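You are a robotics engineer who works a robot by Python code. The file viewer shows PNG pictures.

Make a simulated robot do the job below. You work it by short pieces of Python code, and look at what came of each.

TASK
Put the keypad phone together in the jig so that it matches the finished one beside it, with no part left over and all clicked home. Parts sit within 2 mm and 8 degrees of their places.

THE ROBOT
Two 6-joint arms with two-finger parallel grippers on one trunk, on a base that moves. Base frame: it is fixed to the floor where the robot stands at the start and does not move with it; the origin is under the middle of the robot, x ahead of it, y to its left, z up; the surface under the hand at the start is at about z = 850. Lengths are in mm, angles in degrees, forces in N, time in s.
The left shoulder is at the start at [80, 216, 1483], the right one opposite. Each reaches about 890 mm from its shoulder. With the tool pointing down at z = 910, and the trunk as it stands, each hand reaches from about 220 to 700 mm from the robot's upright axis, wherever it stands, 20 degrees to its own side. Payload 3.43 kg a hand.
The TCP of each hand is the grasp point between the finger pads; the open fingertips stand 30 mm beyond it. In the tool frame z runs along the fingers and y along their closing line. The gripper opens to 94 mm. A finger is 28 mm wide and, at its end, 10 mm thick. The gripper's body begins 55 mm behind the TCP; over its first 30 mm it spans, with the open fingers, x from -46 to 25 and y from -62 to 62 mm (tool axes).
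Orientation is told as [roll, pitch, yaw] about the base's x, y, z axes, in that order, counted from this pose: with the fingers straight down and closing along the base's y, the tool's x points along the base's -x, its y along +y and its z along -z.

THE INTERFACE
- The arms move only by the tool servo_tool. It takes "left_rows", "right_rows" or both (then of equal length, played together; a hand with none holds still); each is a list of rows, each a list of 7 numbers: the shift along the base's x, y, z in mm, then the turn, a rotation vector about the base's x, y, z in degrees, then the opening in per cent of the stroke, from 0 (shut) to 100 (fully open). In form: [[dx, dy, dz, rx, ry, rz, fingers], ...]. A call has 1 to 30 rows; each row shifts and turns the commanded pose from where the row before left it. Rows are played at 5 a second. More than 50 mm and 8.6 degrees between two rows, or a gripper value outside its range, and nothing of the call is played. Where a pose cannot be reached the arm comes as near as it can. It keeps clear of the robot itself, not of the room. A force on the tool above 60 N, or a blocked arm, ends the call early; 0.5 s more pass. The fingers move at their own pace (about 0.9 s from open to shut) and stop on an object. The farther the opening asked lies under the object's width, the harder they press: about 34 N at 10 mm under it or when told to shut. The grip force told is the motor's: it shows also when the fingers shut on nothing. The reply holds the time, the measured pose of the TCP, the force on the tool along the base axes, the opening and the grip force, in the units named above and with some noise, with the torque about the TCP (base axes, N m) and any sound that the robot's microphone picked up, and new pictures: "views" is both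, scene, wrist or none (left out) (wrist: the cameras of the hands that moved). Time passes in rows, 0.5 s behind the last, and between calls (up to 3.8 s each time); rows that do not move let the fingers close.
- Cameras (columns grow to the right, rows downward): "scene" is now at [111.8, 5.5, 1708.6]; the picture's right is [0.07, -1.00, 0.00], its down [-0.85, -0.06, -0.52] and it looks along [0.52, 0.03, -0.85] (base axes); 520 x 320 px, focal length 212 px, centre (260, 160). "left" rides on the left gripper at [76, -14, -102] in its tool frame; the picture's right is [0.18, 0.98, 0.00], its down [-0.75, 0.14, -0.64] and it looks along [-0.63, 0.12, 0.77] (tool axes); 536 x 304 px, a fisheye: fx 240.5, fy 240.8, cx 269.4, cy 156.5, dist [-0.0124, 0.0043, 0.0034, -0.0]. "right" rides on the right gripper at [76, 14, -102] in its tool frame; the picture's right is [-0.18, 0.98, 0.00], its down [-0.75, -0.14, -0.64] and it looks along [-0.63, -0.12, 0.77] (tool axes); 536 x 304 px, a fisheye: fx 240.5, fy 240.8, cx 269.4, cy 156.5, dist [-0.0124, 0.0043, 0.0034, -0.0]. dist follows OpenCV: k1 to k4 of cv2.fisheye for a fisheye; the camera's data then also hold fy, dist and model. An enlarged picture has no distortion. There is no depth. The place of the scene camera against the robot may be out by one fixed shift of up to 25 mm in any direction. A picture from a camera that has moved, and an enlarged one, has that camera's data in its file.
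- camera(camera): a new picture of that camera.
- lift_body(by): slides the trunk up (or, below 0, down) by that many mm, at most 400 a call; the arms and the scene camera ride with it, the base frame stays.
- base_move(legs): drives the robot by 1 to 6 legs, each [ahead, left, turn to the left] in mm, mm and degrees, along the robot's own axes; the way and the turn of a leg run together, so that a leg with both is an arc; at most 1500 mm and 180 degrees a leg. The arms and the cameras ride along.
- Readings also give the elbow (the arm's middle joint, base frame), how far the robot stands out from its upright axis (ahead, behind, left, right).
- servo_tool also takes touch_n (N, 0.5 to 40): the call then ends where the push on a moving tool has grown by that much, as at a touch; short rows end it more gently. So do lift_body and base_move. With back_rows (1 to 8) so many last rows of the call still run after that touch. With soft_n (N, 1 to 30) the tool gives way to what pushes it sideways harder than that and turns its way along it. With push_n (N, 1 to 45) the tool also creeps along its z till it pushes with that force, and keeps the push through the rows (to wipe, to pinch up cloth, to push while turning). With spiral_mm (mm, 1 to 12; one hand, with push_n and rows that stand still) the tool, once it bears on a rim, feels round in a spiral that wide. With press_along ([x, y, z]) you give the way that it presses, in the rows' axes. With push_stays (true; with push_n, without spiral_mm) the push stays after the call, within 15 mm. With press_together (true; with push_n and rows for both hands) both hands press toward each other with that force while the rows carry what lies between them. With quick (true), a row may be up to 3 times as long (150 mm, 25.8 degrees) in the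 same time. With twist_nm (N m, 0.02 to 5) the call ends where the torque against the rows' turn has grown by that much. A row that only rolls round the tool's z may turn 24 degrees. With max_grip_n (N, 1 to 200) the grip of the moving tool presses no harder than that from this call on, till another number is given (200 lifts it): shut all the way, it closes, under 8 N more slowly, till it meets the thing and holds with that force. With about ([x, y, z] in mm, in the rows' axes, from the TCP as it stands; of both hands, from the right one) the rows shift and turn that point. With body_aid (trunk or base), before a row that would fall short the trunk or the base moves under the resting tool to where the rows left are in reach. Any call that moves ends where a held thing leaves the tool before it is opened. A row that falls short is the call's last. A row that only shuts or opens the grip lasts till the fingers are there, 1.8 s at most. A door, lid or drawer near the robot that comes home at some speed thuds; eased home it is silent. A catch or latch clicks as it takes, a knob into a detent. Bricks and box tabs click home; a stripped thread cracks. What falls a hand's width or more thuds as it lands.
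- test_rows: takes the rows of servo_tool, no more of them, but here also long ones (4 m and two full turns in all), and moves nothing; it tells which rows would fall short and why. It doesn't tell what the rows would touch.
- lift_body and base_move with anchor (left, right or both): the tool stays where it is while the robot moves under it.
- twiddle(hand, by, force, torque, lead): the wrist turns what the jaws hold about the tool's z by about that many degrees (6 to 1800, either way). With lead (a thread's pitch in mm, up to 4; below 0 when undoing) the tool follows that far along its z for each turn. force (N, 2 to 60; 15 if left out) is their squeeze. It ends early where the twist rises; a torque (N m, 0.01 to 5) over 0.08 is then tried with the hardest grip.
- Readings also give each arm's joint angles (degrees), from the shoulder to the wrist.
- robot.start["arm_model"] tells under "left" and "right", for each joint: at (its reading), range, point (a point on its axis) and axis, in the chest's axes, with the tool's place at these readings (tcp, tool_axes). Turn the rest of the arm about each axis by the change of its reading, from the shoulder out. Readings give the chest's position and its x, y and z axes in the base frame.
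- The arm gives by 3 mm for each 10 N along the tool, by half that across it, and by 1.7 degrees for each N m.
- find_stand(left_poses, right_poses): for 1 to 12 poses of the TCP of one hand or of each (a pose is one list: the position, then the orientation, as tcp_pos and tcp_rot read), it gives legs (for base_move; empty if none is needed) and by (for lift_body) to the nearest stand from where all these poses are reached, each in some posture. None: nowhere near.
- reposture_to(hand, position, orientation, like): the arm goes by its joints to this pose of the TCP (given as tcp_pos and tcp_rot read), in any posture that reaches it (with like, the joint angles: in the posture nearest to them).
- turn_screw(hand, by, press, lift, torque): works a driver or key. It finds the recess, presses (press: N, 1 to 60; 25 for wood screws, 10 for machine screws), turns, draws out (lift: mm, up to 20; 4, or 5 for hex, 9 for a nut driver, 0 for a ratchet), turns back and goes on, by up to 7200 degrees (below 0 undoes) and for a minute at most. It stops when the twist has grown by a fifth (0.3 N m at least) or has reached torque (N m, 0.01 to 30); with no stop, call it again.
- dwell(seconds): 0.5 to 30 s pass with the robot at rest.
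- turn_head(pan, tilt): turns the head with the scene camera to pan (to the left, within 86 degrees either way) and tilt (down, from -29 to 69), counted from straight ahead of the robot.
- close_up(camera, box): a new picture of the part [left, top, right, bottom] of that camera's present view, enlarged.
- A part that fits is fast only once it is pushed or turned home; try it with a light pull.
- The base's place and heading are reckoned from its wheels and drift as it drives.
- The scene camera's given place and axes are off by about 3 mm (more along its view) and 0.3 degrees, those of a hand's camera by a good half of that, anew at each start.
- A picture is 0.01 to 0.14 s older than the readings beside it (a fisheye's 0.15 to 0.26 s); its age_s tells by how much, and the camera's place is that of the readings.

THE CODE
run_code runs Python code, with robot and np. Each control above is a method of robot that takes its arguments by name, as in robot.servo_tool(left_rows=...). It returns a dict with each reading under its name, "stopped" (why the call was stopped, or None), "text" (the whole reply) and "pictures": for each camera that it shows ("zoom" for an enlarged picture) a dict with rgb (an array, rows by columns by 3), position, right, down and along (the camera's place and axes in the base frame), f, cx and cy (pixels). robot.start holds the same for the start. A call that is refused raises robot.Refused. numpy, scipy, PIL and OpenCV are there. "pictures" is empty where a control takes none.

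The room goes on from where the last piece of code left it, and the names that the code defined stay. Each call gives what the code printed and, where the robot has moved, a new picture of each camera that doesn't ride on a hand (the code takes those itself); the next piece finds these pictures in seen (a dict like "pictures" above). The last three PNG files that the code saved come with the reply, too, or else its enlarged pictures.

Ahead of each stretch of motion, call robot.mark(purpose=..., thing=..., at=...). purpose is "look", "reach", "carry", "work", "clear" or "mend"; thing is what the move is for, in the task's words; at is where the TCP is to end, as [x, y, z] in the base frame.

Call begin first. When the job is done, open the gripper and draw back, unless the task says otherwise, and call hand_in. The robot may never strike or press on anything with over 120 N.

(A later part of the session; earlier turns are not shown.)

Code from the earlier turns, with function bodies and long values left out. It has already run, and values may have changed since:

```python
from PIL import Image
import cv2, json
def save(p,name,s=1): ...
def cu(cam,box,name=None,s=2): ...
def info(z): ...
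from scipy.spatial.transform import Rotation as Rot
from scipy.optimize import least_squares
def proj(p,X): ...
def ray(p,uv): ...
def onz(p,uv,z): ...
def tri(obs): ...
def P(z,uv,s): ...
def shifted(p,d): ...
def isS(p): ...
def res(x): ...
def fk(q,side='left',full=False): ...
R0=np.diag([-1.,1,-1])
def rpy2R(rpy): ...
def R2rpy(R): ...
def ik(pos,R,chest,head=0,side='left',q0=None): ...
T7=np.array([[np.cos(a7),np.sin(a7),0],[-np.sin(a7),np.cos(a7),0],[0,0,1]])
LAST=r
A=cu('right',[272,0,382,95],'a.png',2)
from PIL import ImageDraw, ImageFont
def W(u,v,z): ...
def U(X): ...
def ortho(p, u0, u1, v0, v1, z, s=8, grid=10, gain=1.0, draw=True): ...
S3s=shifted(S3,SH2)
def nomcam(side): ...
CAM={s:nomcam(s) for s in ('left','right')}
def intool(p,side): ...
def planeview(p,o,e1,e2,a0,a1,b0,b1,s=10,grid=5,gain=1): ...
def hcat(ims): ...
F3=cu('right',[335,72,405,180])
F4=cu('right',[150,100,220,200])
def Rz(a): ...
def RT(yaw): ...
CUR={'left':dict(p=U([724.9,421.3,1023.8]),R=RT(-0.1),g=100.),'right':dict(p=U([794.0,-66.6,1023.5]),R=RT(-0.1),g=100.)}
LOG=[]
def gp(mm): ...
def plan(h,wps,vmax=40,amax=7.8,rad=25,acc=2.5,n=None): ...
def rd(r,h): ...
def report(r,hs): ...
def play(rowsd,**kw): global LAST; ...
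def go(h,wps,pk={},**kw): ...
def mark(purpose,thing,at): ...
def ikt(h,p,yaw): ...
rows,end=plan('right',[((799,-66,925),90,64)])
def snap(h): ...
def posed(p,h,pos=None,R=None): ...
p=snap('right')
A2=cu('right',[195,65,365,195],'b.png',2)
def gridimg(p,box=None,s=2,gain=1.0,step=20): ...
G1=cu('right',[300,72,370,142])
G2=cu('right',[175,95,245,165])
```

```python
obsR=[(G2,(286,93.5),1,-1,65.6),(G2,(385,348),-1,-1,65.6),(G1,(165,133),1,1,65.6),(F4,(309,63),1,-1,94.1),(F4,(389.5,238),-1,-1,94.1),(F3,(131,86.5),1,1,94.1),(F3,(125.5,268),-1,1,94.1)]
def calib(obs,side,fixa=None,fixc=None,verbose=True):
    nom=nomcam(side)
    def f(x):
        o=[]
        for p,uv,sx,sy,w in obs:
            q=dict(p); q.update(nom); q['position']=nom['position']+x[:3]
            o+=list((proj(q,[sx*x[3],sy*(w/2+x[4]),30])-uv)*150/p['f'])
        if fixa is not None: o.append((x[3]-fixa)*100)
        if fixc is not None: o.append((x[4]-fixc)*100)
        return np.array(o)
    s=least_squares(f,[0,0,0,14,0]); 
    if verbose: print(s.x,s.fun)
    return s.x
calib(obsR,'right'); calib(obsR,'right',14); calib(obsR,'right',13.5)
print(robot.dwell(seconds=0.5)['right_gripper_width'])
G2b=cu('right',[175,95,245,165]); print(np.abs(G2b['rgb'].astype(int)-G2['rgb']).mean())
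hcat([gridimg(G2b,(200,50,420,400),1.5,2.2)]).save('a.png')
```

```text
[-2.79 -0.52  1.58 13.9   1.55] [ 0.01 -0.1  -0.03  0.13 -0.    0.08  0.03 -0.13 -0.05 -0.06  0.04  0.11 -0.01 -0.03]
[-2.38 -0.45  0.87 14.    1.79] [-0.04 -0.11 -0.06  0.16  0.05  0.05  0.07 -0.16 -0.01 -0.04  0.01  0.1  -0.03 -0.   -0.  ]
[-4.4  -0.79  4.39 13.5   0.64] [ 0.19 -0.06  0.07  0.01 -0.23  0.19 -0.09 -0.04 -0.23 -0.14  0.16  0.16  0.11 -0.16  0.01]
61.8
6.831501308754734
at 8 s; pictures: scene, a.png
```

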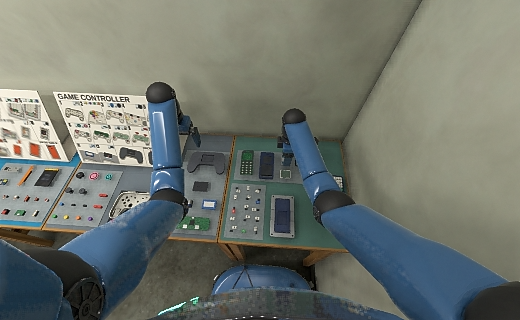

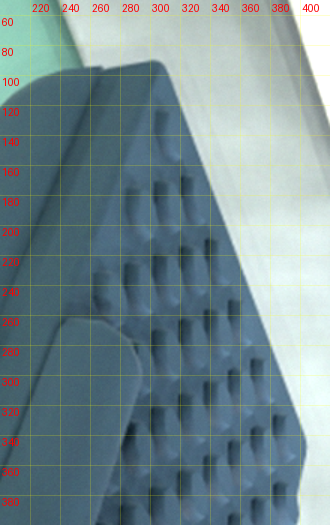

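```python
G1b=cu('right',[300,72,370,142])
hcat([gridimg(G2b,(270,70,330,120),8,2.2,10),gridimg(G2b,(370,320,430,370),8,2.2,10),gridimg(G1b,(120,110,180,160),8,2.2,10)]).save('a.png')
from scipy.ndimage import map_coordinates, gaussian_filter
def edge_pts(p,Xa,Xb,n=12,rng=6,col=None,sign=0,trim=0.12,minmag=2.0):
    # subpixel edge points near the projected segment Xa->Xb (base frame). sign: +1 = brighter to the image-left normal
    img=p.setdefault('_s',None)
    if img is None:
        img=gaussian_filter(p['rgb'].astype(float),(0.8,0.8,0)); p['_s']=img
    out=[]
    for t in np.linspace(trim,1-trim,n):
        X=Xa+(Xb-Xa)*t; a=proj(p,X); b=proj(p,X+(Xb-Xa)*0.01); d=(b-a)/np.linalg.norm(b-a); nr=np.array([d[1],-d[0]])
        ss=np.arange(-rng,rng+.01,0.25)
        Q=a[None,None]+ss[:,None,None]*nr+np.arange(-2,3)[None,:,None]*d-0.5
        if Q.min()<1 or Q[...,0].max()>img.shape[1]-2 or Q[...,1].max()>img.shape[0]-2: continue
        pr=np.stack([map_coordinates(img[...,c],[Q[...,1],Q[...,0]],order=1).mean(1) for c in range(3)],-1)
        g=np.gradient(pr,0.25,axis=0)
        m=np.linalg.norm(g,axis=1) if sign==0 else sign*(g@(np.array(col,float) if col is not None else np.ones(3)/1.73))
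        i=int(np.argmax(m))
        if i<2 or i>len(ss)-3 or m[i]<minmag: continue
        lo=i;hi=i
        while lo>0 and m[lo-1]>0.6*m[i]: lo-=1
        while hi<len(ss)-1 and m[hi+1]>0.6*m[i]: hi+=1
        w=m[lo:hi+1]-0.6*m[i]; s0=(w*ss[lo:hi+1]).sum()/w.sum()
        out.append((t,a+s0*nr,nr))
    return out
def rect(cu_,cv_,lu,lv,z=0):
    c=[(cu_+lu/2,cv_+lv/2,z),(cu_+lu/2,cv_-lv/2,z),(cu_-lu/2,cv_-lv/2,z),(cu_-lu/2,cv_+lv/2,z)]
    return [(np.array(c[i],float),np.array(c[(i+1)%4],float)) for i in range(4)]
def place(x,Pm):
    R=Rot.from_euler('xyz',[x[4],x[5],x[3]],degrees=True).as_matrix()
    return (np.asarray(Pm)@R.T+x[:3])@T7
def fit(pics,model,x0,free=(0,1,2,3),rngs=(8,4,2.5),n=10,show=None,signs=None,col=None,verbose=True,gain=1.3,minmag=2.0):
    # x=[u,v,z,yaw,roll,pitch,*shape]; model(shape)->segments in the part's frame
    x=np.array(x0,float); free=list(free)
    for rg in rngs:
        segs=model(x[6:]); ob=[]
        for ip,p in enumerate(pics):
            for k,(a,b) in enumerate(segs):
                sg=0 if signs is None else signs[k]
                for t,uv,nr in edge_pts(p,place(x,a),place(x,b),n,rg,col,sg,minmag=minmag): ob.append((ip,k,t,uv,nr))
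        IP=np.array([o[0] for o in ob]);K=np.array([o[1] for o in ob]);Tt=np.array([o[2] for o in ob]);UV=np.array([o[3] for o in ob]);NR=np.array([o[4] for o in ob])
        def f(y):
            xx=x.copy(); xx[free]=y; sg=np.array(model(xx[6:])); X=place(xx,sg[K,0]+(sg[K,1]-sg[K,0])*Tt[:,None]); o=np.zeros(len(K))
            for ip,p in enumerate(pics):
                m=IP==ip; o[m]=((proj(p,X[m])-UV[m])*NR[m]).sum(1)
            return o
        s=least_squares(f,x[free],loss='cauchy',f_scale=0.5); x[free]=s.x
    if verbose: print('fit',x,'n',len(ob),'med',np.median(np.abs(s.fun)).round(2),'inl',(np.abs(s.fun)<1).mean().round(2))
    if show:
        ims=[]
        for ip,p in enumerate(pics):
            sc_=1.5; im=Image.fromarray(np.clip(p['rgb']*gain,0,255).astype(np.uint8)).resize((int(p['rgb'].shape[1]*sc_),int(p['rgb'].shape[0]*sc_)),Image.BICUBIC); d=ImageDraw.Draw(im)
            for a,b in model(x[6:]):
                q=proj(p,place(x,a+(b-a)*np.linspace(0,1,6)[:,None]))*sc_; d.line([tuple(t) for t in q],fill=(255,0,255))
            for o in ob:
                if o[0]==ip: u_,v_=o[3]*sc_; d.ellipse([u_-1,v_-1,u_+1,v_+1],fill=(255,255,0))
            ims.append(im)
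        hcat(ims).save(show)
    return x
def cuat(h,pts,pad=0.0,minsz=70):
    # close-up around table-frame points
    p=posed(dict(f=240.5,fy=240.8,cx=269.4,cy=156.5,dist=np.array([-0.0124,0.0043,0.0034,0]),model='fisheye'),h)
    q=proj(p,np.array([W(*t) for t in pts])); lo=q.min(0)-pad; hi=q.max(0)+pad; c=(lo+hi)/2; hf=np.maximum((hi-lo)/2,minsz/2)
    box=[max(0,c[0]-hf[0]),max(0,c[1]-hf[1]),min(536,c[0]+hf[0]),min(304,c[1]+hf[1])]
    return posed(cu(h,[int(round(b)) for b in box]),h)
def corners(u,v,lu,lv,z): return [(u+a*lu/2,v+b*lv/2,z) for a in(-1,1) for b in (-1,1)]
A3=cuat('right',corners(799,-66,56,40,869))
A_=posed(A,'right',U([794.0,-66.6,1023.5]),RT(-0.1))
batm=lambda s: rect(s[0]/2-s[2]/2,0,s[2],s[1])+rect(-s[0]/2+s[2]/2,0,s[2],s[1])
for pic in (A_,A3): fit([pic],batm,[799,-65.5,869,0,0,0,44,32,12],free=(0,1,2,3,7,8),signs=[1]*8,col=(1,0,0))
x=fit([A_,A3],batm,[799,-65.5,869,0,0,0,44,32,12],free=(0,1,2,3,6,7,8),show='b.png')
```

```text
fit [800.24 -63.48 867.71  -0.26   0.     0.    44.    31.97  11.91] n 75 med 0.04 inl 1.0
Traceback (most recent call last):
  File "code17", line 71, in <module>
    for pic in (A_,A3): fit([pic],batm,[799,-65.5,869,0,0,0,44,32,12],free=(0,1,2,3,7,8),signs=[1]*8,col=(1,0,0))
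                        ~~~^^^^^^^^^^^^^^^^^^^^^^^^^^^^^^^^^^^^^^^^^^^^^^^^^^^^^^^^^^^^^^^^^^^^^^^^^^^^^^^^^^^^^^
  File "code17", line 48, in fit
    s=least_squares(f,x[free],loss='cauchy',f_scale=0.5); x[free]=s.x
  File "code17", line 44, in f
    xx=x.copy(); xx[free]=y; sg=np.array(model(xx[6:])); X=place(xx,sg[K,0]+(sg[K,1]-sg[K,0])*Tt[:,None]); o=np.zeros(len(K))
                                                                    ~~^^^^^
IndexError: arrays used as indices must be of integer (or boolean) type
at 8 s; pictures: a.png
```

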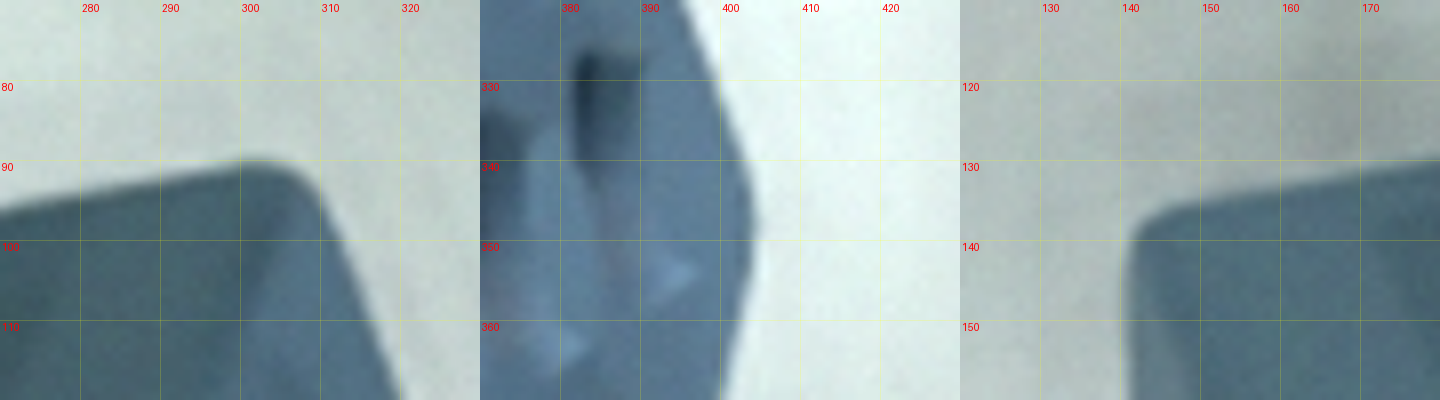

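```python
obsR=[(G2b,(307,89),1,-1,61.9),(G2b,(405,346),-1,-1,61.9),(G1b,(140.5,136.5),1,1,61.9),(F4,(309.5,62.5),1,-1,94.1),(F4,(389.5,238),-1,-1,94.1),(F3,(130.5,86),1,1,94.1)]
calib(obsR,'right'); xR=calib(obsR,'right',14)
CAM['right']['position']=nomcam('right')['position']+xR[:3]
A3=posed(A3,'right'); A_=posed(A,'right',U([794.0,-66.6,1023.5]),RT(-0.1))
for pic in (A_,A3): fit([pic],batm,[801,-65.5,868,0,0,0,44,32,12],free=(0,1,2,3,7,8),signs=[1]*8,col=(1,0,0),rngs=(30,10,4,2.5),show='b.png')
```

```text
[-3.25 -0.57  2.37 13.87  1.2 ] [ 0.06 -0.11 -0.06  0.06  0.03  0.08 -0.03 -0.14 -0.01 -0.04  0.01  0.13]
[-2.78 -0.48  1.57 14.    1.45] [-0.   -0.12 -0.09  0.12  0.08  0.05  0.   -0.17  0.05  0.01 -0.05  0.11 -0.  ]
fit [803.02 -63.96 866.14  -0.26   0.     0.    44.    31.97  11.91] n 75 med 0.04 inl 1.0
fit [804.42 -65.13 868.57   0.     0.     0.    44.    32.01  11.97] n 80 med 0.02 inl 1.0
at 8 s; pictures: b.png
```

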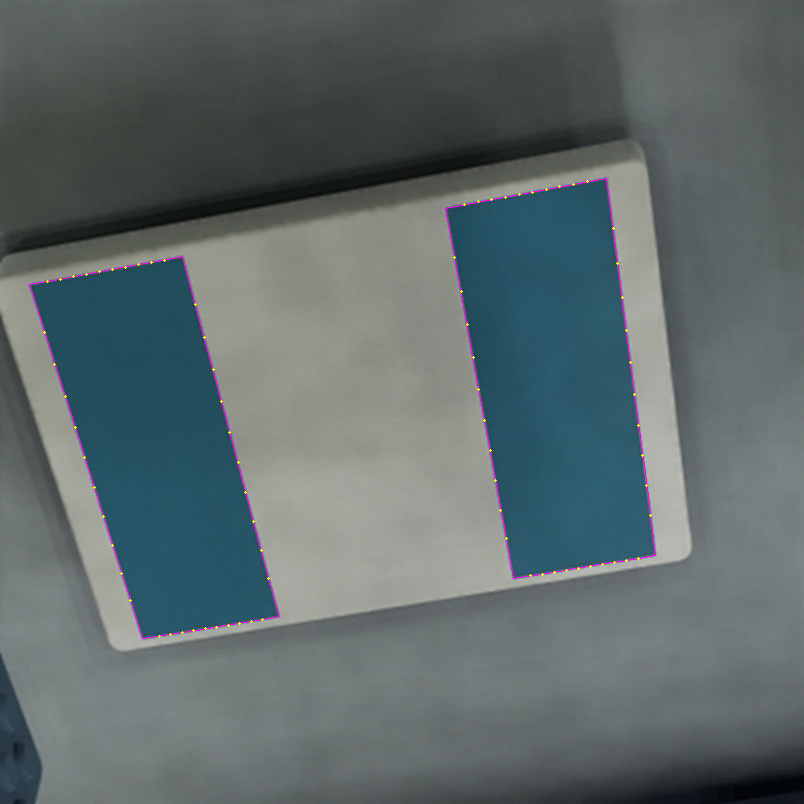

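```python
for pic in (A_,A3): fit([pic],batm,[803,-65,868,0,0,0,44,32,12],free=(0,1,2,3,4,5),signs=[1]*8,col=(1,0,0),rngs=(20,4,2.5),n=25)
lcdm=lambda s: rect(0,0,s[0],s[1])
Lc=cuat('right',corners(732,-66,46,48,868))
ortho(Lc,705,760,-95,-35,868,s=12,grid=5).save('a.png')
Ln=cuat('right',corners(792,-128,46,52,868))
J0=cuat('right',corners(580,-55,130,90,868))
hcat([Image.fromarray(np.clip(i['rgb']*1.5,0,255).astype(np.uint8)) for i in (Lc,Ln,J0)]).save('b.png')
Bs=cuat('right',corners(804,-65,56,40,868),pad=4)
hcat([planeview(Bs,W(804.4,-65.13-17,868.57),W(1,0,0),[0,0,-1],-30,30,-5,20,s=14,grid=5,gain=1.5)]).save('c.png')
```

```text
fit [802.85 -64.12 866.63  -0.28  -0.48  -0.05  44.    32.    12.  ] n 187 med 0.09 inl 0.99
fit [804.41 -65.16 868.62  -0.02   0.    -0.08  44.    32.    12.  ] n 200 med 0.05 inl 1.0
at 8 s; pictures: a.png, b.png, c.png
```

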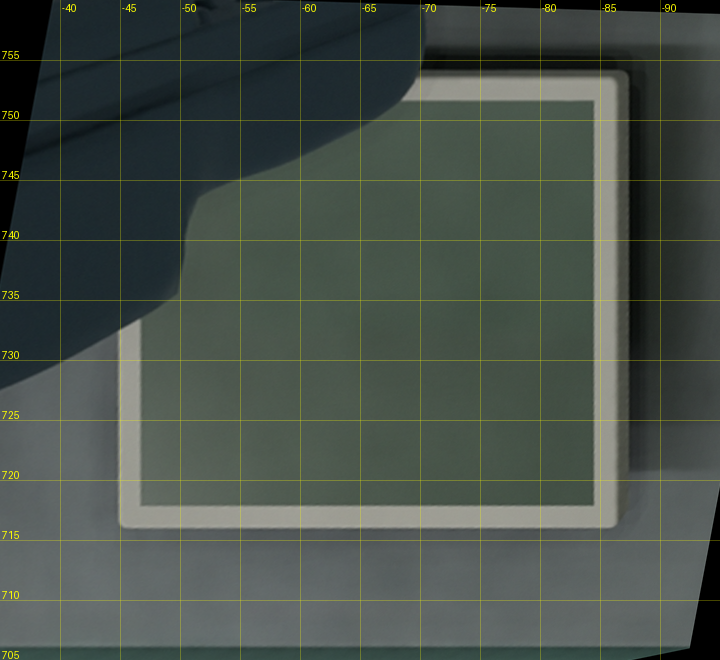

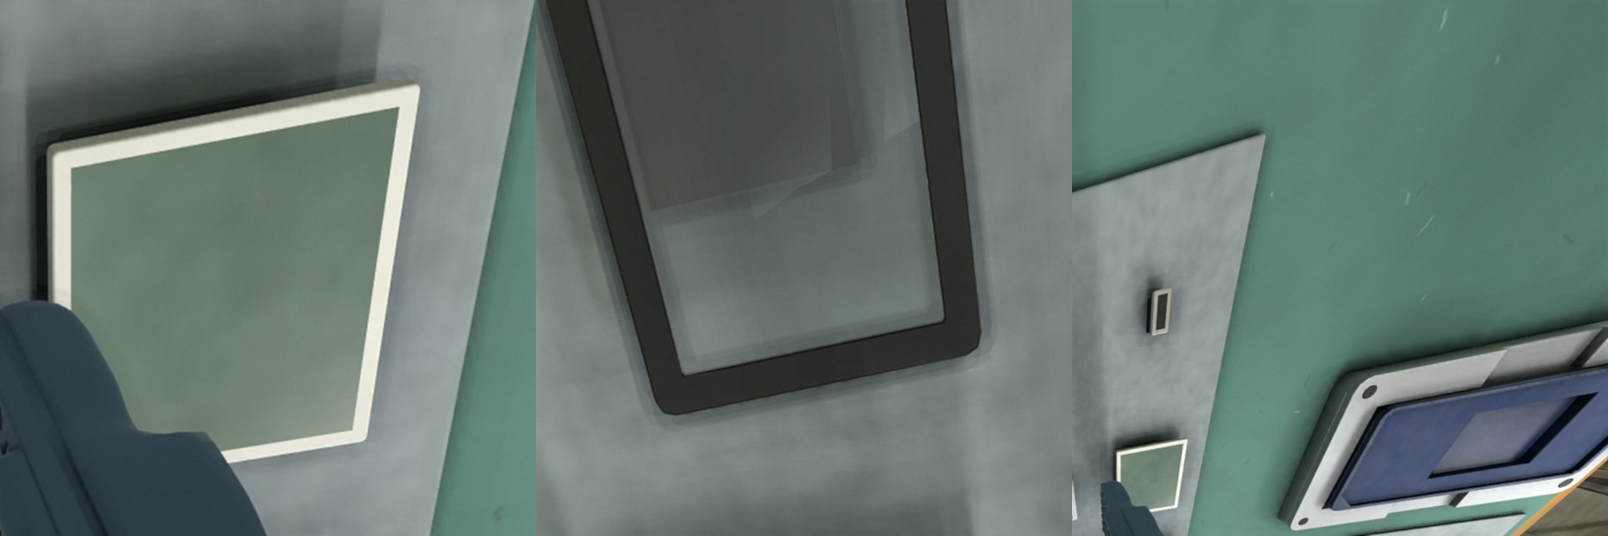

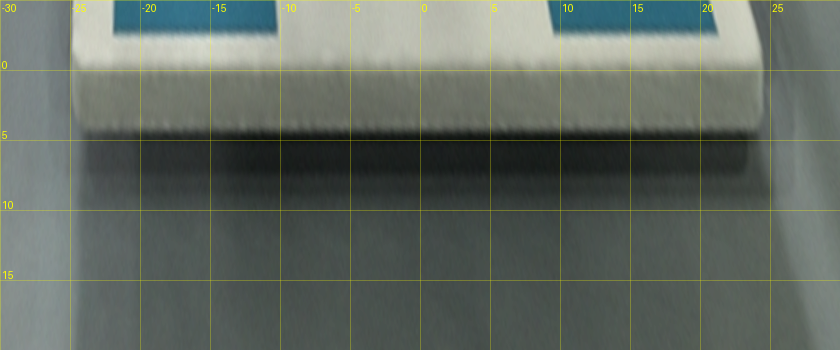

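```python
import inspect
def plan(h,wps,vmax=40,amax=7.8,acc=2.5,n=None):
    c=CUR[h]; Ps=[c['p'].copy()]; Rs=[c['R']]; Gs=[c['g']]
    for w in wps:
        Ps.append(np.array(w[0],float))
        R=w[1] if len(w)>1 and w[1] is not None else Rs[-1]
        Rs.append(RT(R) if np.isscalar(R) else R)
        Gs.append(gp(w[2]) if len(w)>2 and w[2] is not None else Gs[-1])
    dP=[];dR=[];dG=[];cost=[]
    for i in range(len(Ps)-1):
        rv=Rot.from_matrix(Rs[i+1]@Rs[i].T).as_rotvec(); L=np.linalg.norm(Ps[i+1]-Ps[i])
        vm=wps[i][3] if len(wps[i])>3 else vmax
        k=max(L/vm,np.degrees(np.linalg.norm(rv))/amax,1e-3); m=max(2,int(k*40))
        for j in range(m):
            t=(j+1)/m; dP.append(Ps[i]+t*(Ps[i+1]-Ps[i])); dR.append(Rot.from_rotvec(rv*t).as_matrix()@Rs[i]); dG.append(Gs[i+1]); cost.append(k/m)
    dP=np.array([Ps[0]]+dP); dR=[Rs[0]]+dR; dG=np.array([Gs[0]]+dG); s=np.r_[0,np.cumsum(cost)]; S=s[-1]
    ta=min(acc,max(S,0.5)); N=max(int(np.ceil(S+ta*0.8)),2) if n is None else n
    t=(np.arange(N)+.5); v=np.minimum(1,np.minimum(t,N-t)/(ta*0.8)+0.05); ss=np.cumsum(v)/v.sum()*S
    rows=[];p0=Ps[0];Rp=Rs[0]
    for q in ss:
        i=int(np.clip(np.searchsorted(s,q-1e-9),1,len(s)-1)); f=(q-s[i-1])/(s[i]-s[i-1])
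        p=dP[i-1]+f*(dP[i]-dP[i-1]); R=Rot.from_rotvec(f*Rot.from_matrix(dR[i]@dR[i-1].T).as_rotvec()).as_matrix()@dR[i-1]
        rv=np.degrees(Rot.from_matrix(R@Rp.T).as_rotvec())
        rows.append([float(x) for x in np.r_[T7.T@(p-p0),T7.T@rv,dG[i]]]); p0=p;Rp=R
    return rows,dict(p=Ps[-1],R=Rs[-1],g=Gs[-1])
def grip(h,mm,n=1,**kw):
    r=robot.servo_tool(**{h+'_rows':[[0,0,0,0,0,0,gp(mm)]]*n},**kw); CUR[h]['g']=gp(mm); report(r,[h]); return r
r=go('right',[((804.3,-65.15,901,),None,None,12),((804.3,-65.15,895.7),None,None,4)])
A4=cuat('right',corners(804.3,-65,80,40,869))
xb=fit([A4],batm,[804.4,-65.1,868.6,0,0,0,44,32,12],free=(0,1,2,3),signs=[1]*8,col=(1,0,0),rngs=(20,4,2.5),n=20,show='a.png')
```

```text
right t 9.4 cmd [804.3  -65.15 895.7 ] read-cmd [-0.09 -1.66 -0.6 ] rpy [-0.   0.2 89.8] F [ 0.1 -0.1  0.2] Tq [0.   0.03 0.  ] w 61.8 gf 0.1
  >> None ["right joints allow a turn about the tool's z of: [240.0, -90.0]"]
fit [803.8  -64.85 866.61  -0.     0.     0.    44.    32.    12.  ] n 160 med 0.05 inl 1.0
at 9 s; pictures: scene, a.png
```

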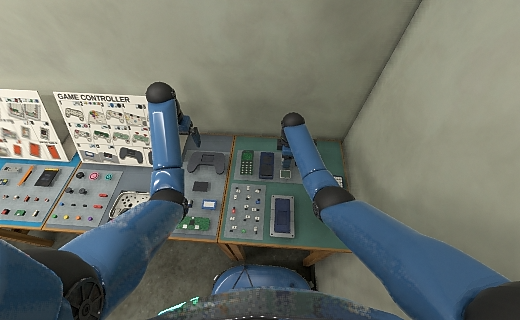

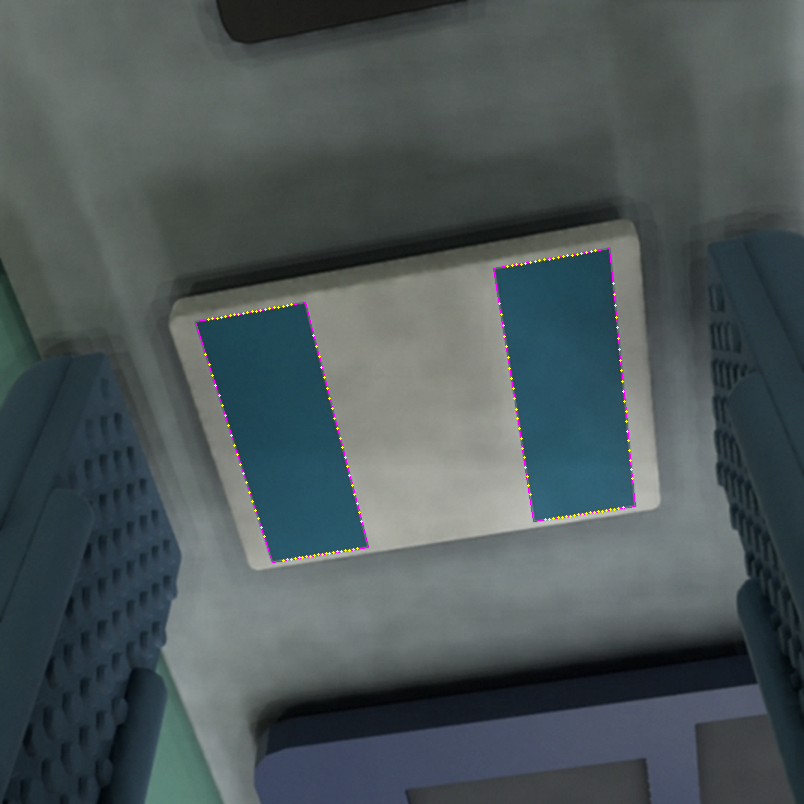

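```python
fit([posed(A2,'right',np.array([799,-66,920.]),RT(90))],batm,[804.4,-65.1,868.6,0,0,0,44,32,12],free=(0,1,2,3),signs=[1]*8,col=(1,0,0),rngs=(20,4,2.5),n=20)
print(LAST['text'])
r=robot.dwell(seconds=0.5); report(r,['right']); print(r['right_joint angles'],r['chest position'],r['trunk travel left (down, up)'])
A5=cuat('right',corners(804.3,-65,80,40,869))
xb=fit([A5],batm,[804.4,-65.1,868.6,0,0,0,44,32,12],free=(0,1,2,3),signs=[1]*8,col=(1,0,0),rngs=(20,4,2.5),n=20)
```

```text
fit [804.98 -64.92 867.67  -0.51   0.     0.    44.    32.    12.  ] n 160 med 0.06 inl 1.0
t: 9.4
left_tcp_pos: [726.3, 421.7, 1023.1]
left_tcp_rot: [0.0, 0.0, 7.0]
left_force: [0.6, 0.3, -0.5]
left_wrist_torque: [0.0, -0.02, 0.03]
left_gripper_width: 94.3
left_finger_force: 0.1
left_joint angles: [13.1, 27.8, 0.0, 86.8, 0.0, -114.6, -13.1]
left_elbow: [438.6, 318.3, 1129.9]
right_tcp_pos: [806.3, 33.1, 895.1]
right_tcp_rot: [0.0, 0.2, 96.9]
right_force: [0.1, -0.1, 0.2]
right_wrist_torque: [0.0, 0.03, 0.0]
right_gripper_width: 61.8
right_finger_force: 0.1
right_joint angles: [-16.1, 33.6, 0.0, 53.8, -0.2, -87.5, -73.8]
right_elbow: [516.7, -89.7, 1152.4]
right joints allow a turn about the tool's z of: [240.0, -90.0]
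trunk travel left (down, up): [-764.0, 76.0]
robot x, y, heading: [196.3, 27.7, 7.2]
stands out: [654.0, 370.0, 392.0, 325.0]
chest position: [198.6, 23.6, 1434.0]
chest axes: [[0.9926, 0.1217, -0.0003], [-0.1217, 0.9926, -0.0001], [0.0003, 0.0001, 1.0]]
head pan, tilt: [3.8, 58.4]
right t 9.9 cmd [804.3  -65.15 895.7 ] read-cmd [-0.08 -1.56 -0.5 ] rpy [-0.   0.2 89.8] F [-0.6  0.4 -0.3] Tq [0.01 0.03 0.03] w 61.8 gf 0.1
[-16.1, 33.6, 0.0, 53.8, -0.2, -87.5, -73.8] [198.6, 23.6, 1434.0] [-764.0, 76.0]
fit [804.6  -64.86 867.29   0.01   0.     0.    44.    32.    12.  ] n 160 med 0.05 inl 1.0
at 10 s; pictures: scene, 054_zoom.png
```

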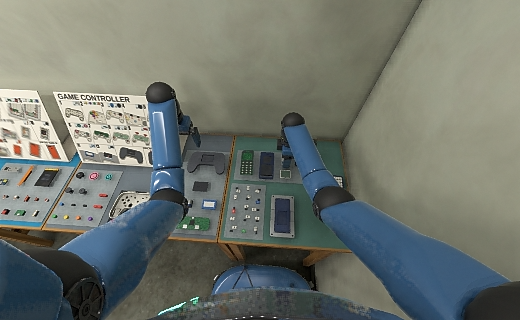

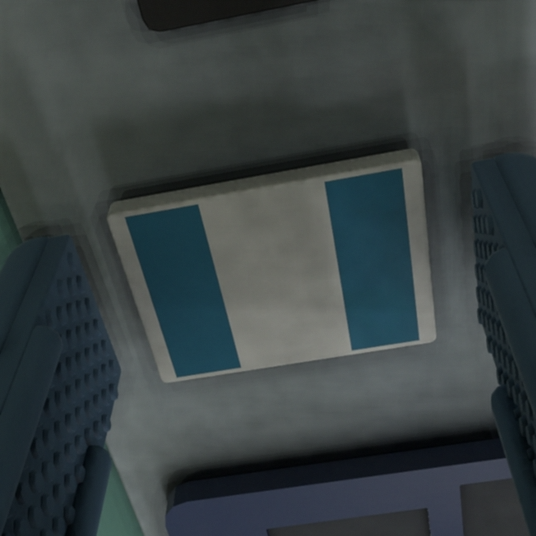

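```python
def go(h,wps,pk={},still=2,**kw):
    rows,end=plan(h,wps,**pk); rows+=[[0,0,0,0,0,0,rows[-1][6]] for _ in range(still)]
    r=play({h:rows},**kw); CUR[h]=end
    report(r,[h]); LOG.append((h,end['p'].copy(),end['R'].copy(),r))
    if r['stopped']:
        p,R=rd(r,h); CUR[h]['p']=p
    return r
def report(r,hs):
    for h in hs:
        p,R=rd(r,h)
        print(h,'t',r['t'],'cmd',CUR[h]['p'],'read-cmd',p-CUR[h]['p'],'rpy',R2rpy(R),'F',U(r[h+'_force']).round(1),'Tq',U(r[h+'_wrist_torque']),'w',r[h+'_gripper_width'],'gf',r[h+'_finger_force'])
    ex=[l for l in r['text'].split('\n') if not l.startswith(('left_','right_','t:','trunk','robot x','stands','chest','head','right joints allow','left joints allow'))]
    if ex or r['stopped']: print('  >>',r['stopped'],ex)
def step(h,d=(0,0,0),mm=None,dyaw=0):
    c=CUR[h]; c['p']=c['p']+np.array(d,float); c['R']=Rz(dyaw)@c['R']
    if mm is not None: c['g']=gp(mm)
    return [float(x) for x in np.r_[T7.T@np.array(d,float),0,0,dyaw,c['g']]]
def run(h,rows,**kw):
    r=play({h:rows},**kw); report(r,[h])
    if r['stopped']: CUR[h]['p']=rd(r,h)[0]
    return r
h='right'
r=run(h,[step(h,(0.2,0.2,-1.4)),step(h),step(h,mm=0),step(h)],max_grip_n=20)
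A6=cuat('right',corners(804.3,-65,80,40,869))
def intl(x,h):
    c=CUR[h]; return c['R'].T@(np.array(x[:3])-c['p'])
xb=fit([A6],batm,[804.4,-65.1,867.3,0,0,0,44,32,12],free=(0,1,2,3),signs=[1]*8,col=(1,0,0),rngs=(20,4,2.5),n=20,show='a.png'); print(intl(xb,h))
```

```text
right t 11.8 cmd [804.5  -64.95 894.3 ] read-cmd [0.79 0.32 0.4 ] rpy [ 0.1  0.3 90.3] F [0.4 0.3 1.1] Tq [0.   0.   0.01] w 49.0 gf 20.1
fit [804.26 -65.94 867.1    0.18   0.     0.    44.    32.    12.  ] n 160 med 0.06 inl 1.0
[ 0.99  0.24 27.2 ]
at 12 s; pictures: scene, a.png
```

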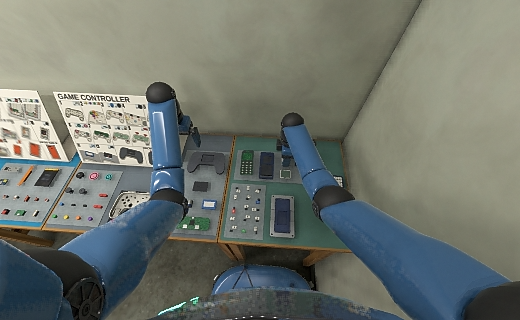

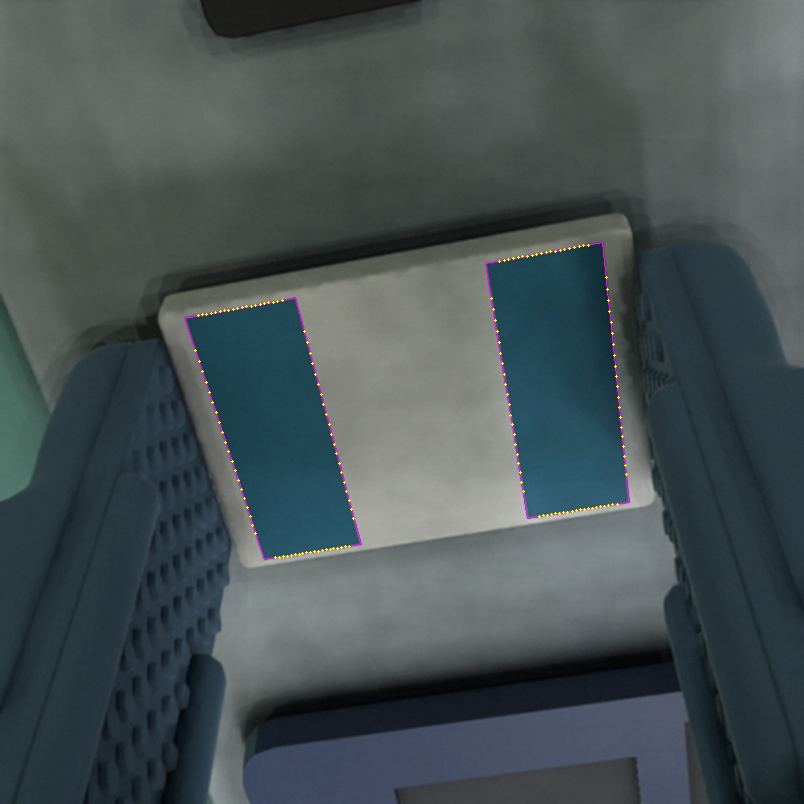

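```python
mark('carry','battery',(548,-55,897))
r=go(h,[((804.5,-65,918),None,None,15),((780,-63,932)),((548,-47,932))])
p=snap(h); save(p,'a.png',2)
J1=cuat(h,corners(557,-55,160,90,870))
ortho(J1,470,645,-105,-5,870,s=6,gain=1.5).save('b.png')
Bh=cuat(h,corners(548,-48,60,40,905))
xb=fit([Bh],batm,[547.8,-48,904.8,0,0,0,44,32,12],free=(0,1,2,3,4,5),signs=[1]*8,col=(1,0,0),rngs=(20,4,2.5),n=20); print(intl(xb,h))
```

```text
Traceback (most recent call last):
  File "code23", line 3, in <module>
    r=go(h,[((804.5,-65,918),None,None,15),((780,-63,932)),((548,-47,932))])
  File "code22", line 3, in go
    rows,end=plan(h,wps,**pk); rows+=[[0,0,0,0,0,0,rows[-1][6]] for _ in range(still)]
             ~~~~^^^^^^^^^^^^
  File "code20", line 17, in plan
    dP=np.array([Ps[0]]+dP); dR=[Rs[0]]+dR; dG=np.array([Gs[0]]+dG); s=np.r_[0,np.cumsum(cost)]; S=s[-1]
ValueError: setting an array element with a sequence. The requested array has an inhomogeneous shape after 1 dimensions. The detected shape was (1152,) + inhomogeneous part.
at 12 s; pictures: none, as the robot has not moved
```

```python
_plan=plan
def plan(h,wps,**k): return _plan(h,[(w,) if np.isscalar(w[0]) else w for w in wps],**k)
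r=go(h,[((804.5,-65,918),None,None,15),(780,-63,932),(548,-47,932)])
p=snap(h); save(p,'a.png',2)
J1=cuat(h,corners(557,-55,160,90,870))
ortho(J1,470,645,-105,-5,870,s=6,gain=1.5).save('b.png')
Bh=cuat(h,corners(548,-48,60,40,905))
xb=fit([Bh],batm,[547.8,-48,904.8,0,0,0,44,32,12],free=(0,1,2,3,4,5),signs=[1]*8,col=(1,0,0),rngs=(20,4,2.5),n=20); print(intl(xb,h))
```

```text
right t 14.5 cmd [548. -47. 932.] read-cmd [ 1.48 -1.79  0.6 ] rpy [ 0.1  0.3 90.3] F [-0.7  0.2  0.1] Tq [-0.01 -0.02 -0.01] w 49.0 gf 20.2
fit [547.73 -48.03 904.95   0.09   0.01  -0.17  44.    32.    12.  ] n 160 med 0.05 inl 1.0
[ 1.03  0.27 27.05]
at 14 s; pictures: scene, a.png, b.png
```

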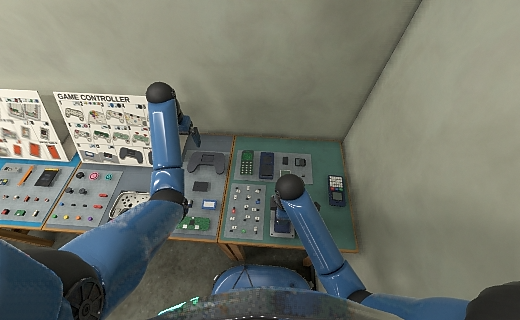

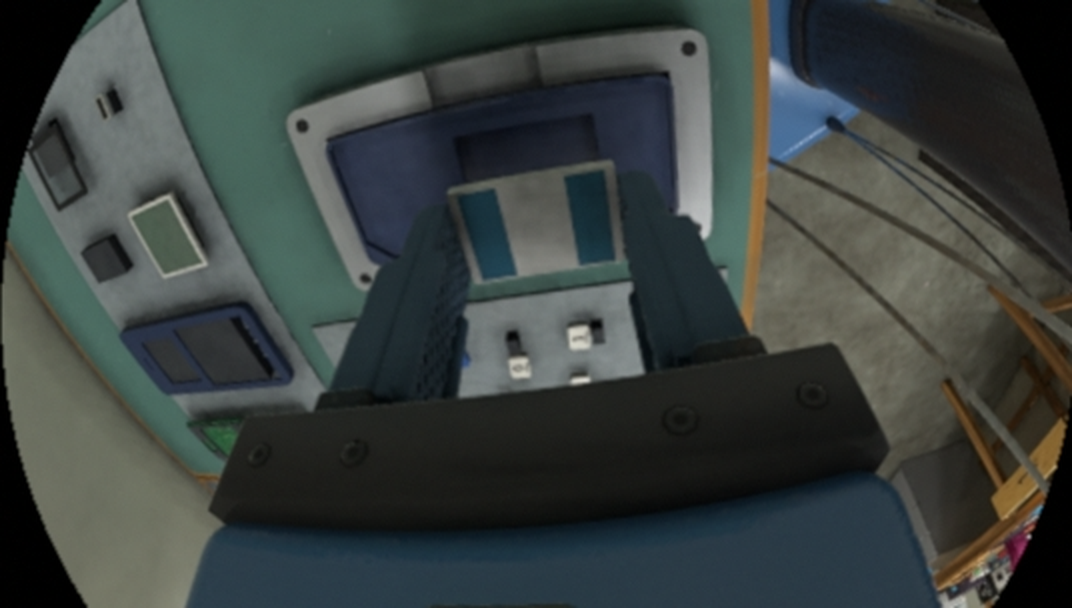

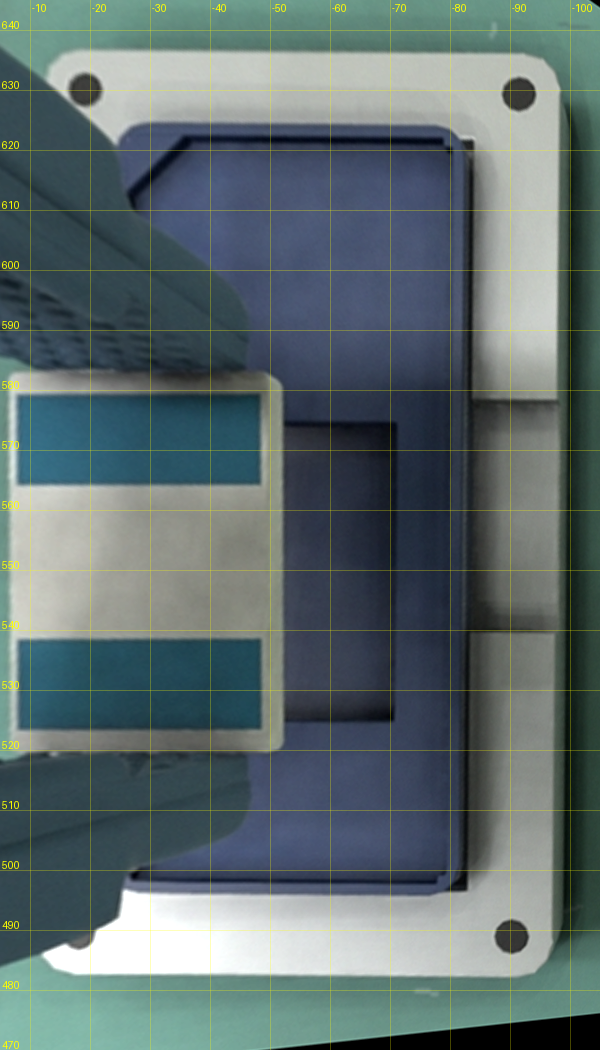

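```python
def circ(cu_,cv_,r,z=0,n=8):
    a=np.linspace(0,2*np.pi,n+1); q=np.c_[cu_+r*np.cos(-a),cv_+r*np.sin(-a),np.full(n+1,z)]
    return [(q[i],q[i+1]) for i in range(n)]
def blob(p,u,v,z,R=6,dark=True,s=12):
    for it in range(3):
        im=ortho(p,u-R,u+R,v-R,v+R,z,s=s,draw=False).astype(float).mean(2); im=gaussian_filter(im,1.5)
        if not dark: im=255-im
        c=im[im.shape[0]//2-6:im.shape[0]//2+6,im.shape[1]//2-6:im.shape[1]//2+6].min(); th=(c+np.percentile(im,75))/2
        n_,lab,st,ce=cv2.connectedComponentsWithStats((im<th).astype(np.uint8))
        d=[np.hypot(*(ce[i]-np.array(im.shape)/2))+(1e3 if st[i,4]<s*s*3 else 0) for i in range(1,n_)]; i=1+int(np.argmin(d))
        u=u+R-(ce[i][1]+.5)/s; v=v+R-(ce[i][0]+.5)/s
    return np.array([u,v,z]),np.sqrt(st[i,4]/np.pi)/s
H=[]
for (u,v) in [(632,-16),(632,-91),(486,-90)]:
    z_=cuat(h,[(u,v,864)]); b=blob(z_,u,v,864); print(b); H.append((z_,b[0]))
for (u,v) in [(632,-16),(632,-91),(486,-90),(486,-16)]:
    print('scene',blob(S3s,u-3,v-2,864))
Ja=cuat(h,corners(550,-66,60,30,864)); Jb=cuat(h,corners(612,-55,40,70,864)); Jc=cuat(h,corners(500,-70,30,40,864))
hcat([Image.fromarray(np.clip(i['rgb']*1.8,0,255).astype(np.uint8)) for i in (Jb,Ja,Jc)]).save('a.png')
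J0p=posed(J0,h,np.array([799,-66,920.]),RT(90))
save(J0,'b.png',2)
```

```text
(array([633.56, -15.54, 864.  ]), np.float64(2.9742834857364415))
(array([632.8 , -90.49, 864.  ]), np.float64(2.959382172125744))
(array([487.27, -89.25, 864.  ]), np.float64(2.9616221488603185))
scene (array([631.36, -18.64, 864.  ]), np.float64(2.9202829259064482))
scene (array([631.09, -93.7 , 864.  ]), np.float64(2.902821049012076))
scene (array([485.09, -93.17, 864.  ]), np.float64(2.909286560832367))
scene (array([485.38, -18.14, 864.  ]), np.float64(2.9073864322508314))
at 14 s; pictures: a.png, b.png
```

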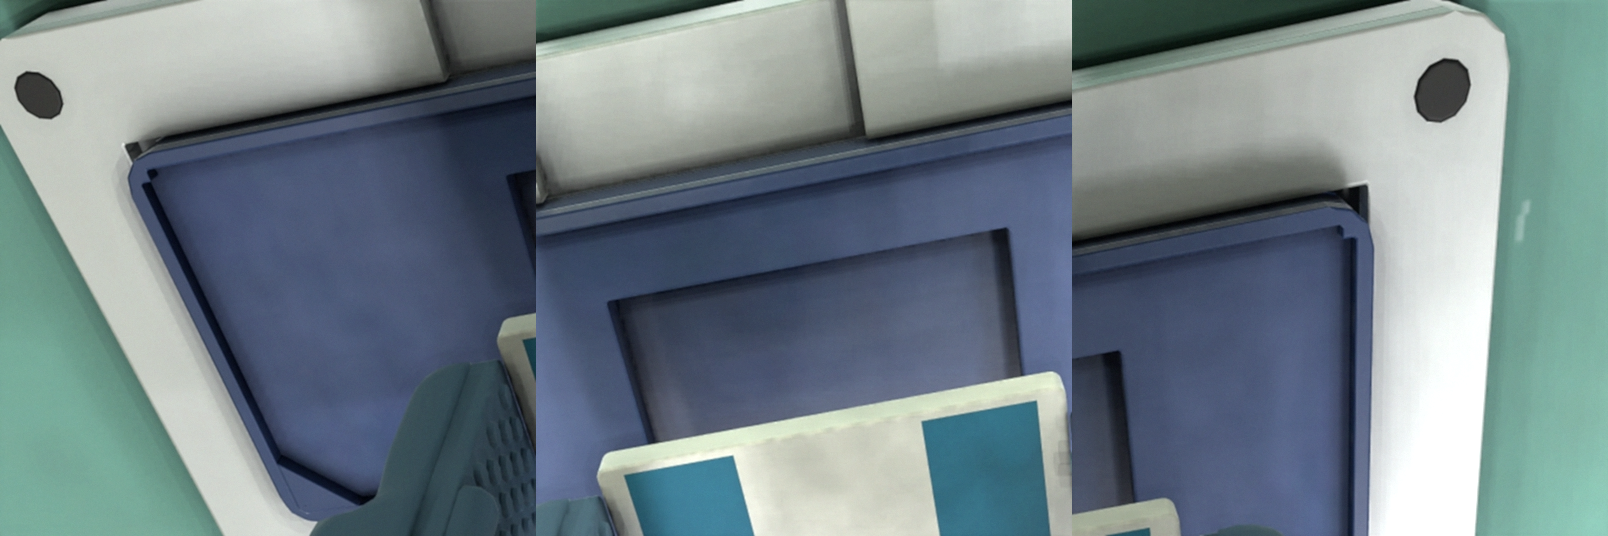

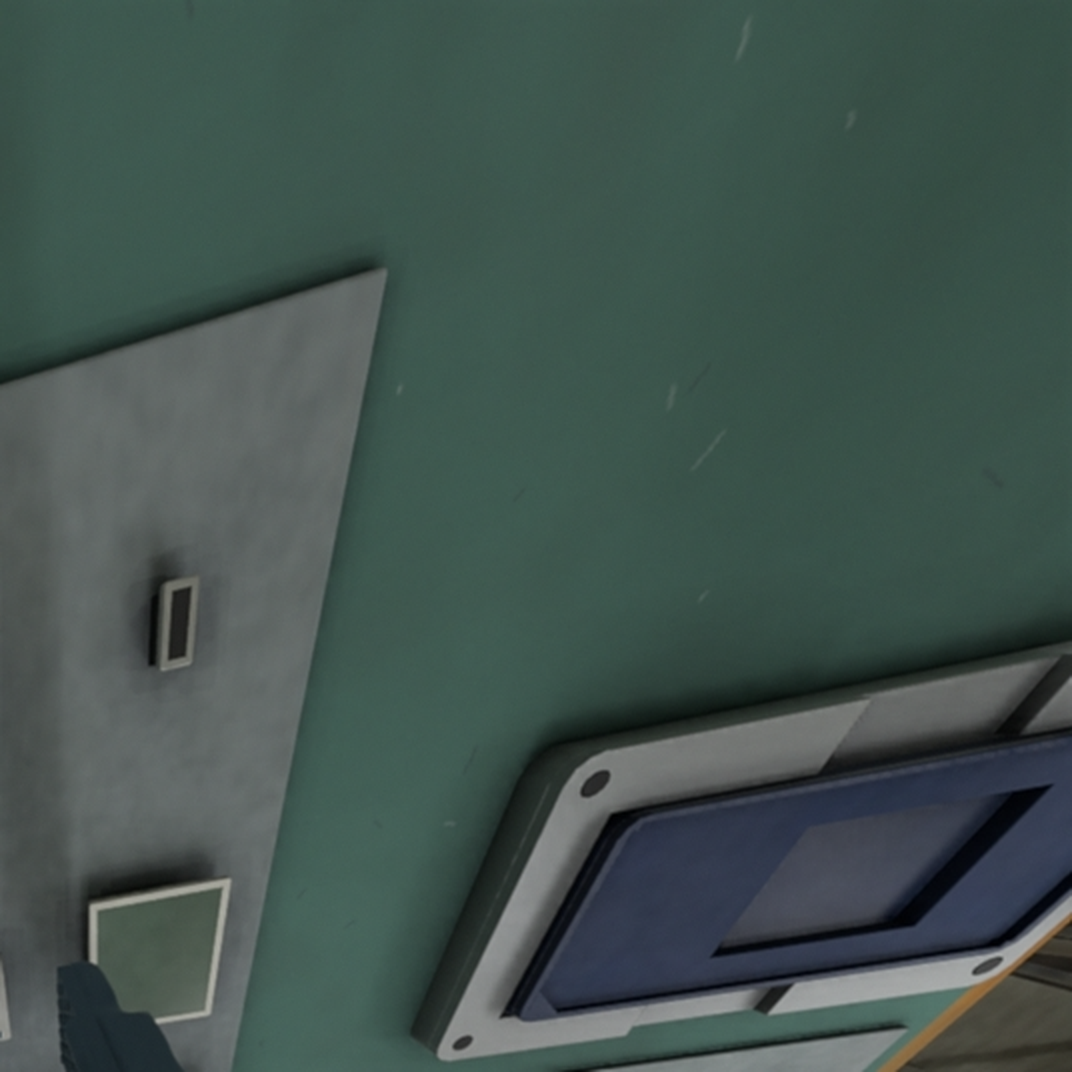

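```python
HOLES=np.array([[73,37.5,0],[73,-37.5,0],[-73,-37.5,0],[-73,37.5,0]],float)
def toJ(p,xj):
    # camera in the jig frame (returned so that W() of jig coordinates projects rightly)
    R=Rot.from_euler('xyz',[xj[4],xj[5],xj[3]],degrees=True).as_matrix(); q=dict(p)
    q['position']=T7.T@(R.T@(U(p['position'])-xj[:3]))
    for k in ('right','down','along'): q[k]=T7.T@(R.T@U(p[k]))
    return q
def pnp(obs,x0,tilt_sig=0.25,verbose=True):
    def f(x):
        o=[]
        for p,uv,Pj in obs:
            X=place(x,Pj); o+=list((proj(p,X)-uv)*np.linalg.norm(X-p['position'])/p['f']/0.04)
        return np.r_[o,x[4]/tilt_sig,x[5]/tilt_sig]
    s=least_squares(f,x0)
    if verbose: print('pnp',s.x,'res mm',(s.fun[:-2]*0.04).round(2))
    return s.x
XJ=pnp([(z_,proj(z_,W(*b)),HOLES[i]) for i,(z_,b) in enumerate(H)],[560,-52,864,0,0,0])
XJ0=pnp([(J0p,np.array(uv)/2,HOLES[i]) for uv,i in [((462,1042),0),((596,783),1),((987,966),3)]],[560,-52,864,0,0,0])
j0=toJ(J0p,XJ0); ja=toJ(Ja,XJ); jb=toJ(Jb,XJ); jc=toJ(Jc,XJ)
for nm,o in {'pocketNR':[(j0,(1052/2,786/2)),(ja,(1008.5-536,228.5))],'pocketFR':[(j0,(805/2,828/2)),(ja,(608-536,301))],'nestFR':[(j0,(611/2,813/2)),(jb,(124,144))],'rimFR':[(j0,(641/2,822/2)),(jb,(146,170))],'chamfer':[(j0,(537/2,989/2)),(jb,(277,464))]}.items():
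    X,e=tri(o); print(nm,U(X),e)
for z_ in (1,2,3):
    print(z_,[U(onz(ja,uv,z_)) for uv in [(1008.5-536,228.5),(608-536,301)]])
```

```text
pnp [560.38 -52.26 863.5   -0.51   0.14  -0.14] res mm [-0.02 -0.01  0.01  0.02  0.01 -0.01]
pnp [556.3  -54.   864.93  -0.09  -0.21   0.05] res mm [ 0.  0. -0. -0. -0.  0.]
pocketNR [-35.8  -17.06   1.8 ] [0.18, 0.18]
pocketFR [ 15.54 -17.2    1.38] [0.14, 0.14]
nestFR [ 65.21 -29.65  -0.13] [0.19, 0.19]
rimFR [ 61.45 -27.41   4.53] [0.12, 0.12]
chamfer [63.03 17.97  4.4 ] [0.18, 0.18]
1 [array([-35.86, -17.01,   1.  ]), array([ 15.61, -17.23,   1.  ])]
2 [array([-35.8 , -17.31,   2.  ]), array([ 15.37, -17.53,   2.  ])]
3 [array([-35.73, -17.62,   3.  ]), array([ 15.13, -17.83,   3.  ])]
at 14 s; pictures: none, as the robot has not moved
```

```python
def Jpt(xj,P): return U(place(xj,np.array(P,float)))
def locjig(h,x0,idx=(0,1,2,3),verbose=True,tilt_sig=0.2,R=6):
    obs=[]
    for i in idx:
        c=Jpt(x0,HOLES[i]); z_=cuat(h,[c])
        try: b,rad=blob(z_,*c,R=R)
        except Exception as e: print('hole',i,'fail'); continue
        if abs(rad-2.96)>0.12 or np.linalg.norm(b-c)>6: print('hole',i,'rejected',round(rad,2)); continue
        obs.append((z_,proj(z_,W(*b)),HOLES[i]))
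    return pnp(obs,x0,tilt_sig,verbose)
tb=Jpt(XJ,[-10.15,0.1,1.5]); print(tb)
r=go(h,[((tb[0]+0.27,tb[1]+1.03,906),89.4,None,14),((tb[0]+0.27,tb[1]+1.03,898.5),None,None,5)],still=3)
XJ=locjig(h,XJ,(0,1,2))
Bh=cuat(h,corners(tb[0],tb[1],62,46,870))
xb=fit([Bh],batm,[tb[0],tb[1],871.4,-0.5,0,0,44,32,12],free=(0,1,2,3),signs=[1]*8,col=(1,0,0),rngs=(20,4,2.5),n=20,show='a.png',gain=2); print(intl(xb,h))
def inJ(x,xj):
    R=Rot.from_euler('xyz',[xj[4],xj[5],xj[3]],degrees=True).as_matrix()
    return np.r_[R.T@(np.array(x[:3])-xj[:3]),x[3]-xj[3]]
print('battery in jig',inJ(xb,XJ))
```

```text
[550.23 -52.07 864.97]
right t 16.3 cmd [550.5  -51.04 898.5 ] read-cmd [-0.15 -0.48  0.4 ] rpy [ 0.   0.2 89.3] F [ 0.5 -1.1 -0.4] Tq [ 0.    0.02 -0.01] w 49.0 gf 20.3
hole 0 rejected 4.36
pnp [560.07 -53.13 863.64  -0.07  -0.     0.  ] res mm [-0. -0.  0. -0.]
fit [550.2  -52.37 872.15  -0.45   0.     0.    44.    32.    12.  ] n 160 med 0.24 inl 0.98
[ 1.33  0.29 26.35]
battery in jig [-9.87  0.75  8.51 -0.37]
at 16 s; pictures: scene, a.png
```

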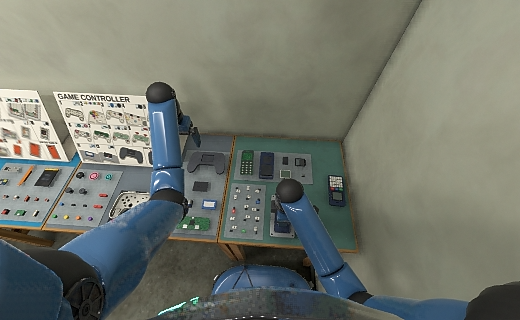

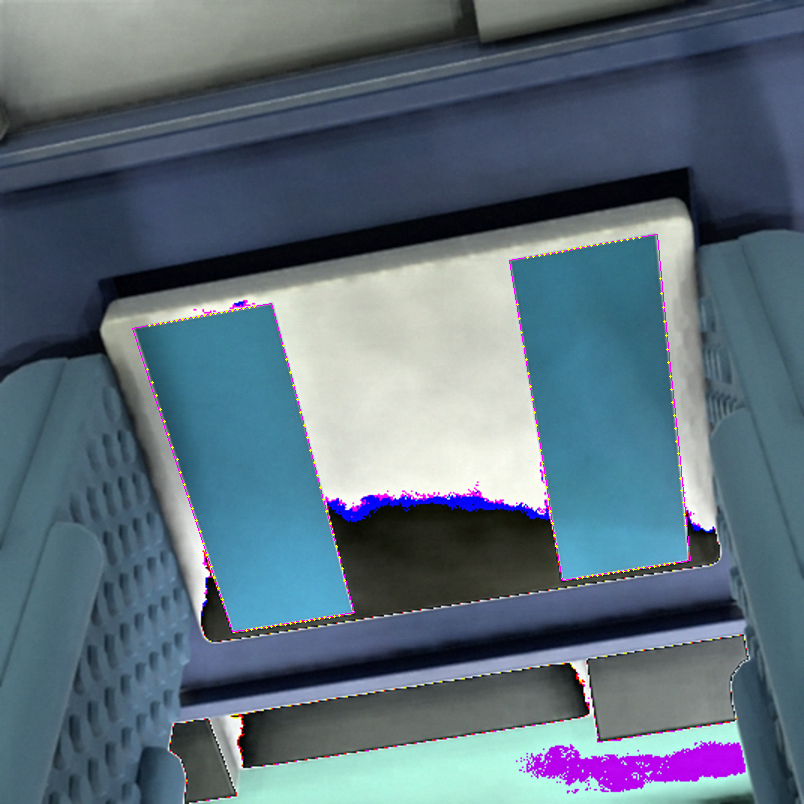

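```python
_fit=fit
def fit(*a,gain=1.3,**k): return _fit(*a,gain=float(gain),**k)
xb=fit([Bh],batm,[tb[0],tb[1],871.4,-0.5,0,0,44,32,12],free=(0,1,2,3,4,5),signs=[1]*8,col=(1,0,0),rngs=(20,4,2.5),n=20); print(intl(xb,h),inJ(xb,XJ))
for z_ in (864.6,865.1,865.6):
    a,b=U(onz(Bh,(101/1.5,279/1.5),z_)),U(onz(Bh,(688/1.5,169/1.5),z_)); print(z_,a,b,np.linalg.norm(a-b),(a+b)/2)
ortho(Bh,515,585,-85,-20,865.1,s=12,grid=5,gain=1.6).save('a.png')
```

```text
fit [550.25 -52.06 871.59  -0.5    0.71  -0.15  44.    32.    12.  ] n 160 med 0.04 inl 1.0
[ 1.02  0.23 26.91] [-9.81  1.06  7.95 -0.43]
864.6 [575.47 -70.25 864.6 ] [524.48 -69.99 864.6 ] 50.99671415653695 [549.98 -70.12 864.6 ]
865.1 [575.33 -70.45 865.1 ] [524.52 -70.19 865.1 ] 50.80689536825388 [549.92 -70.32 865.1 ]
865.6 [575.18 -70.65 865.6 ] [524.56 -70.39 865.6 ] 50.61707657997092 [549.87 -70.52 865.6 ]
at 16 s; pictures: a.png
```

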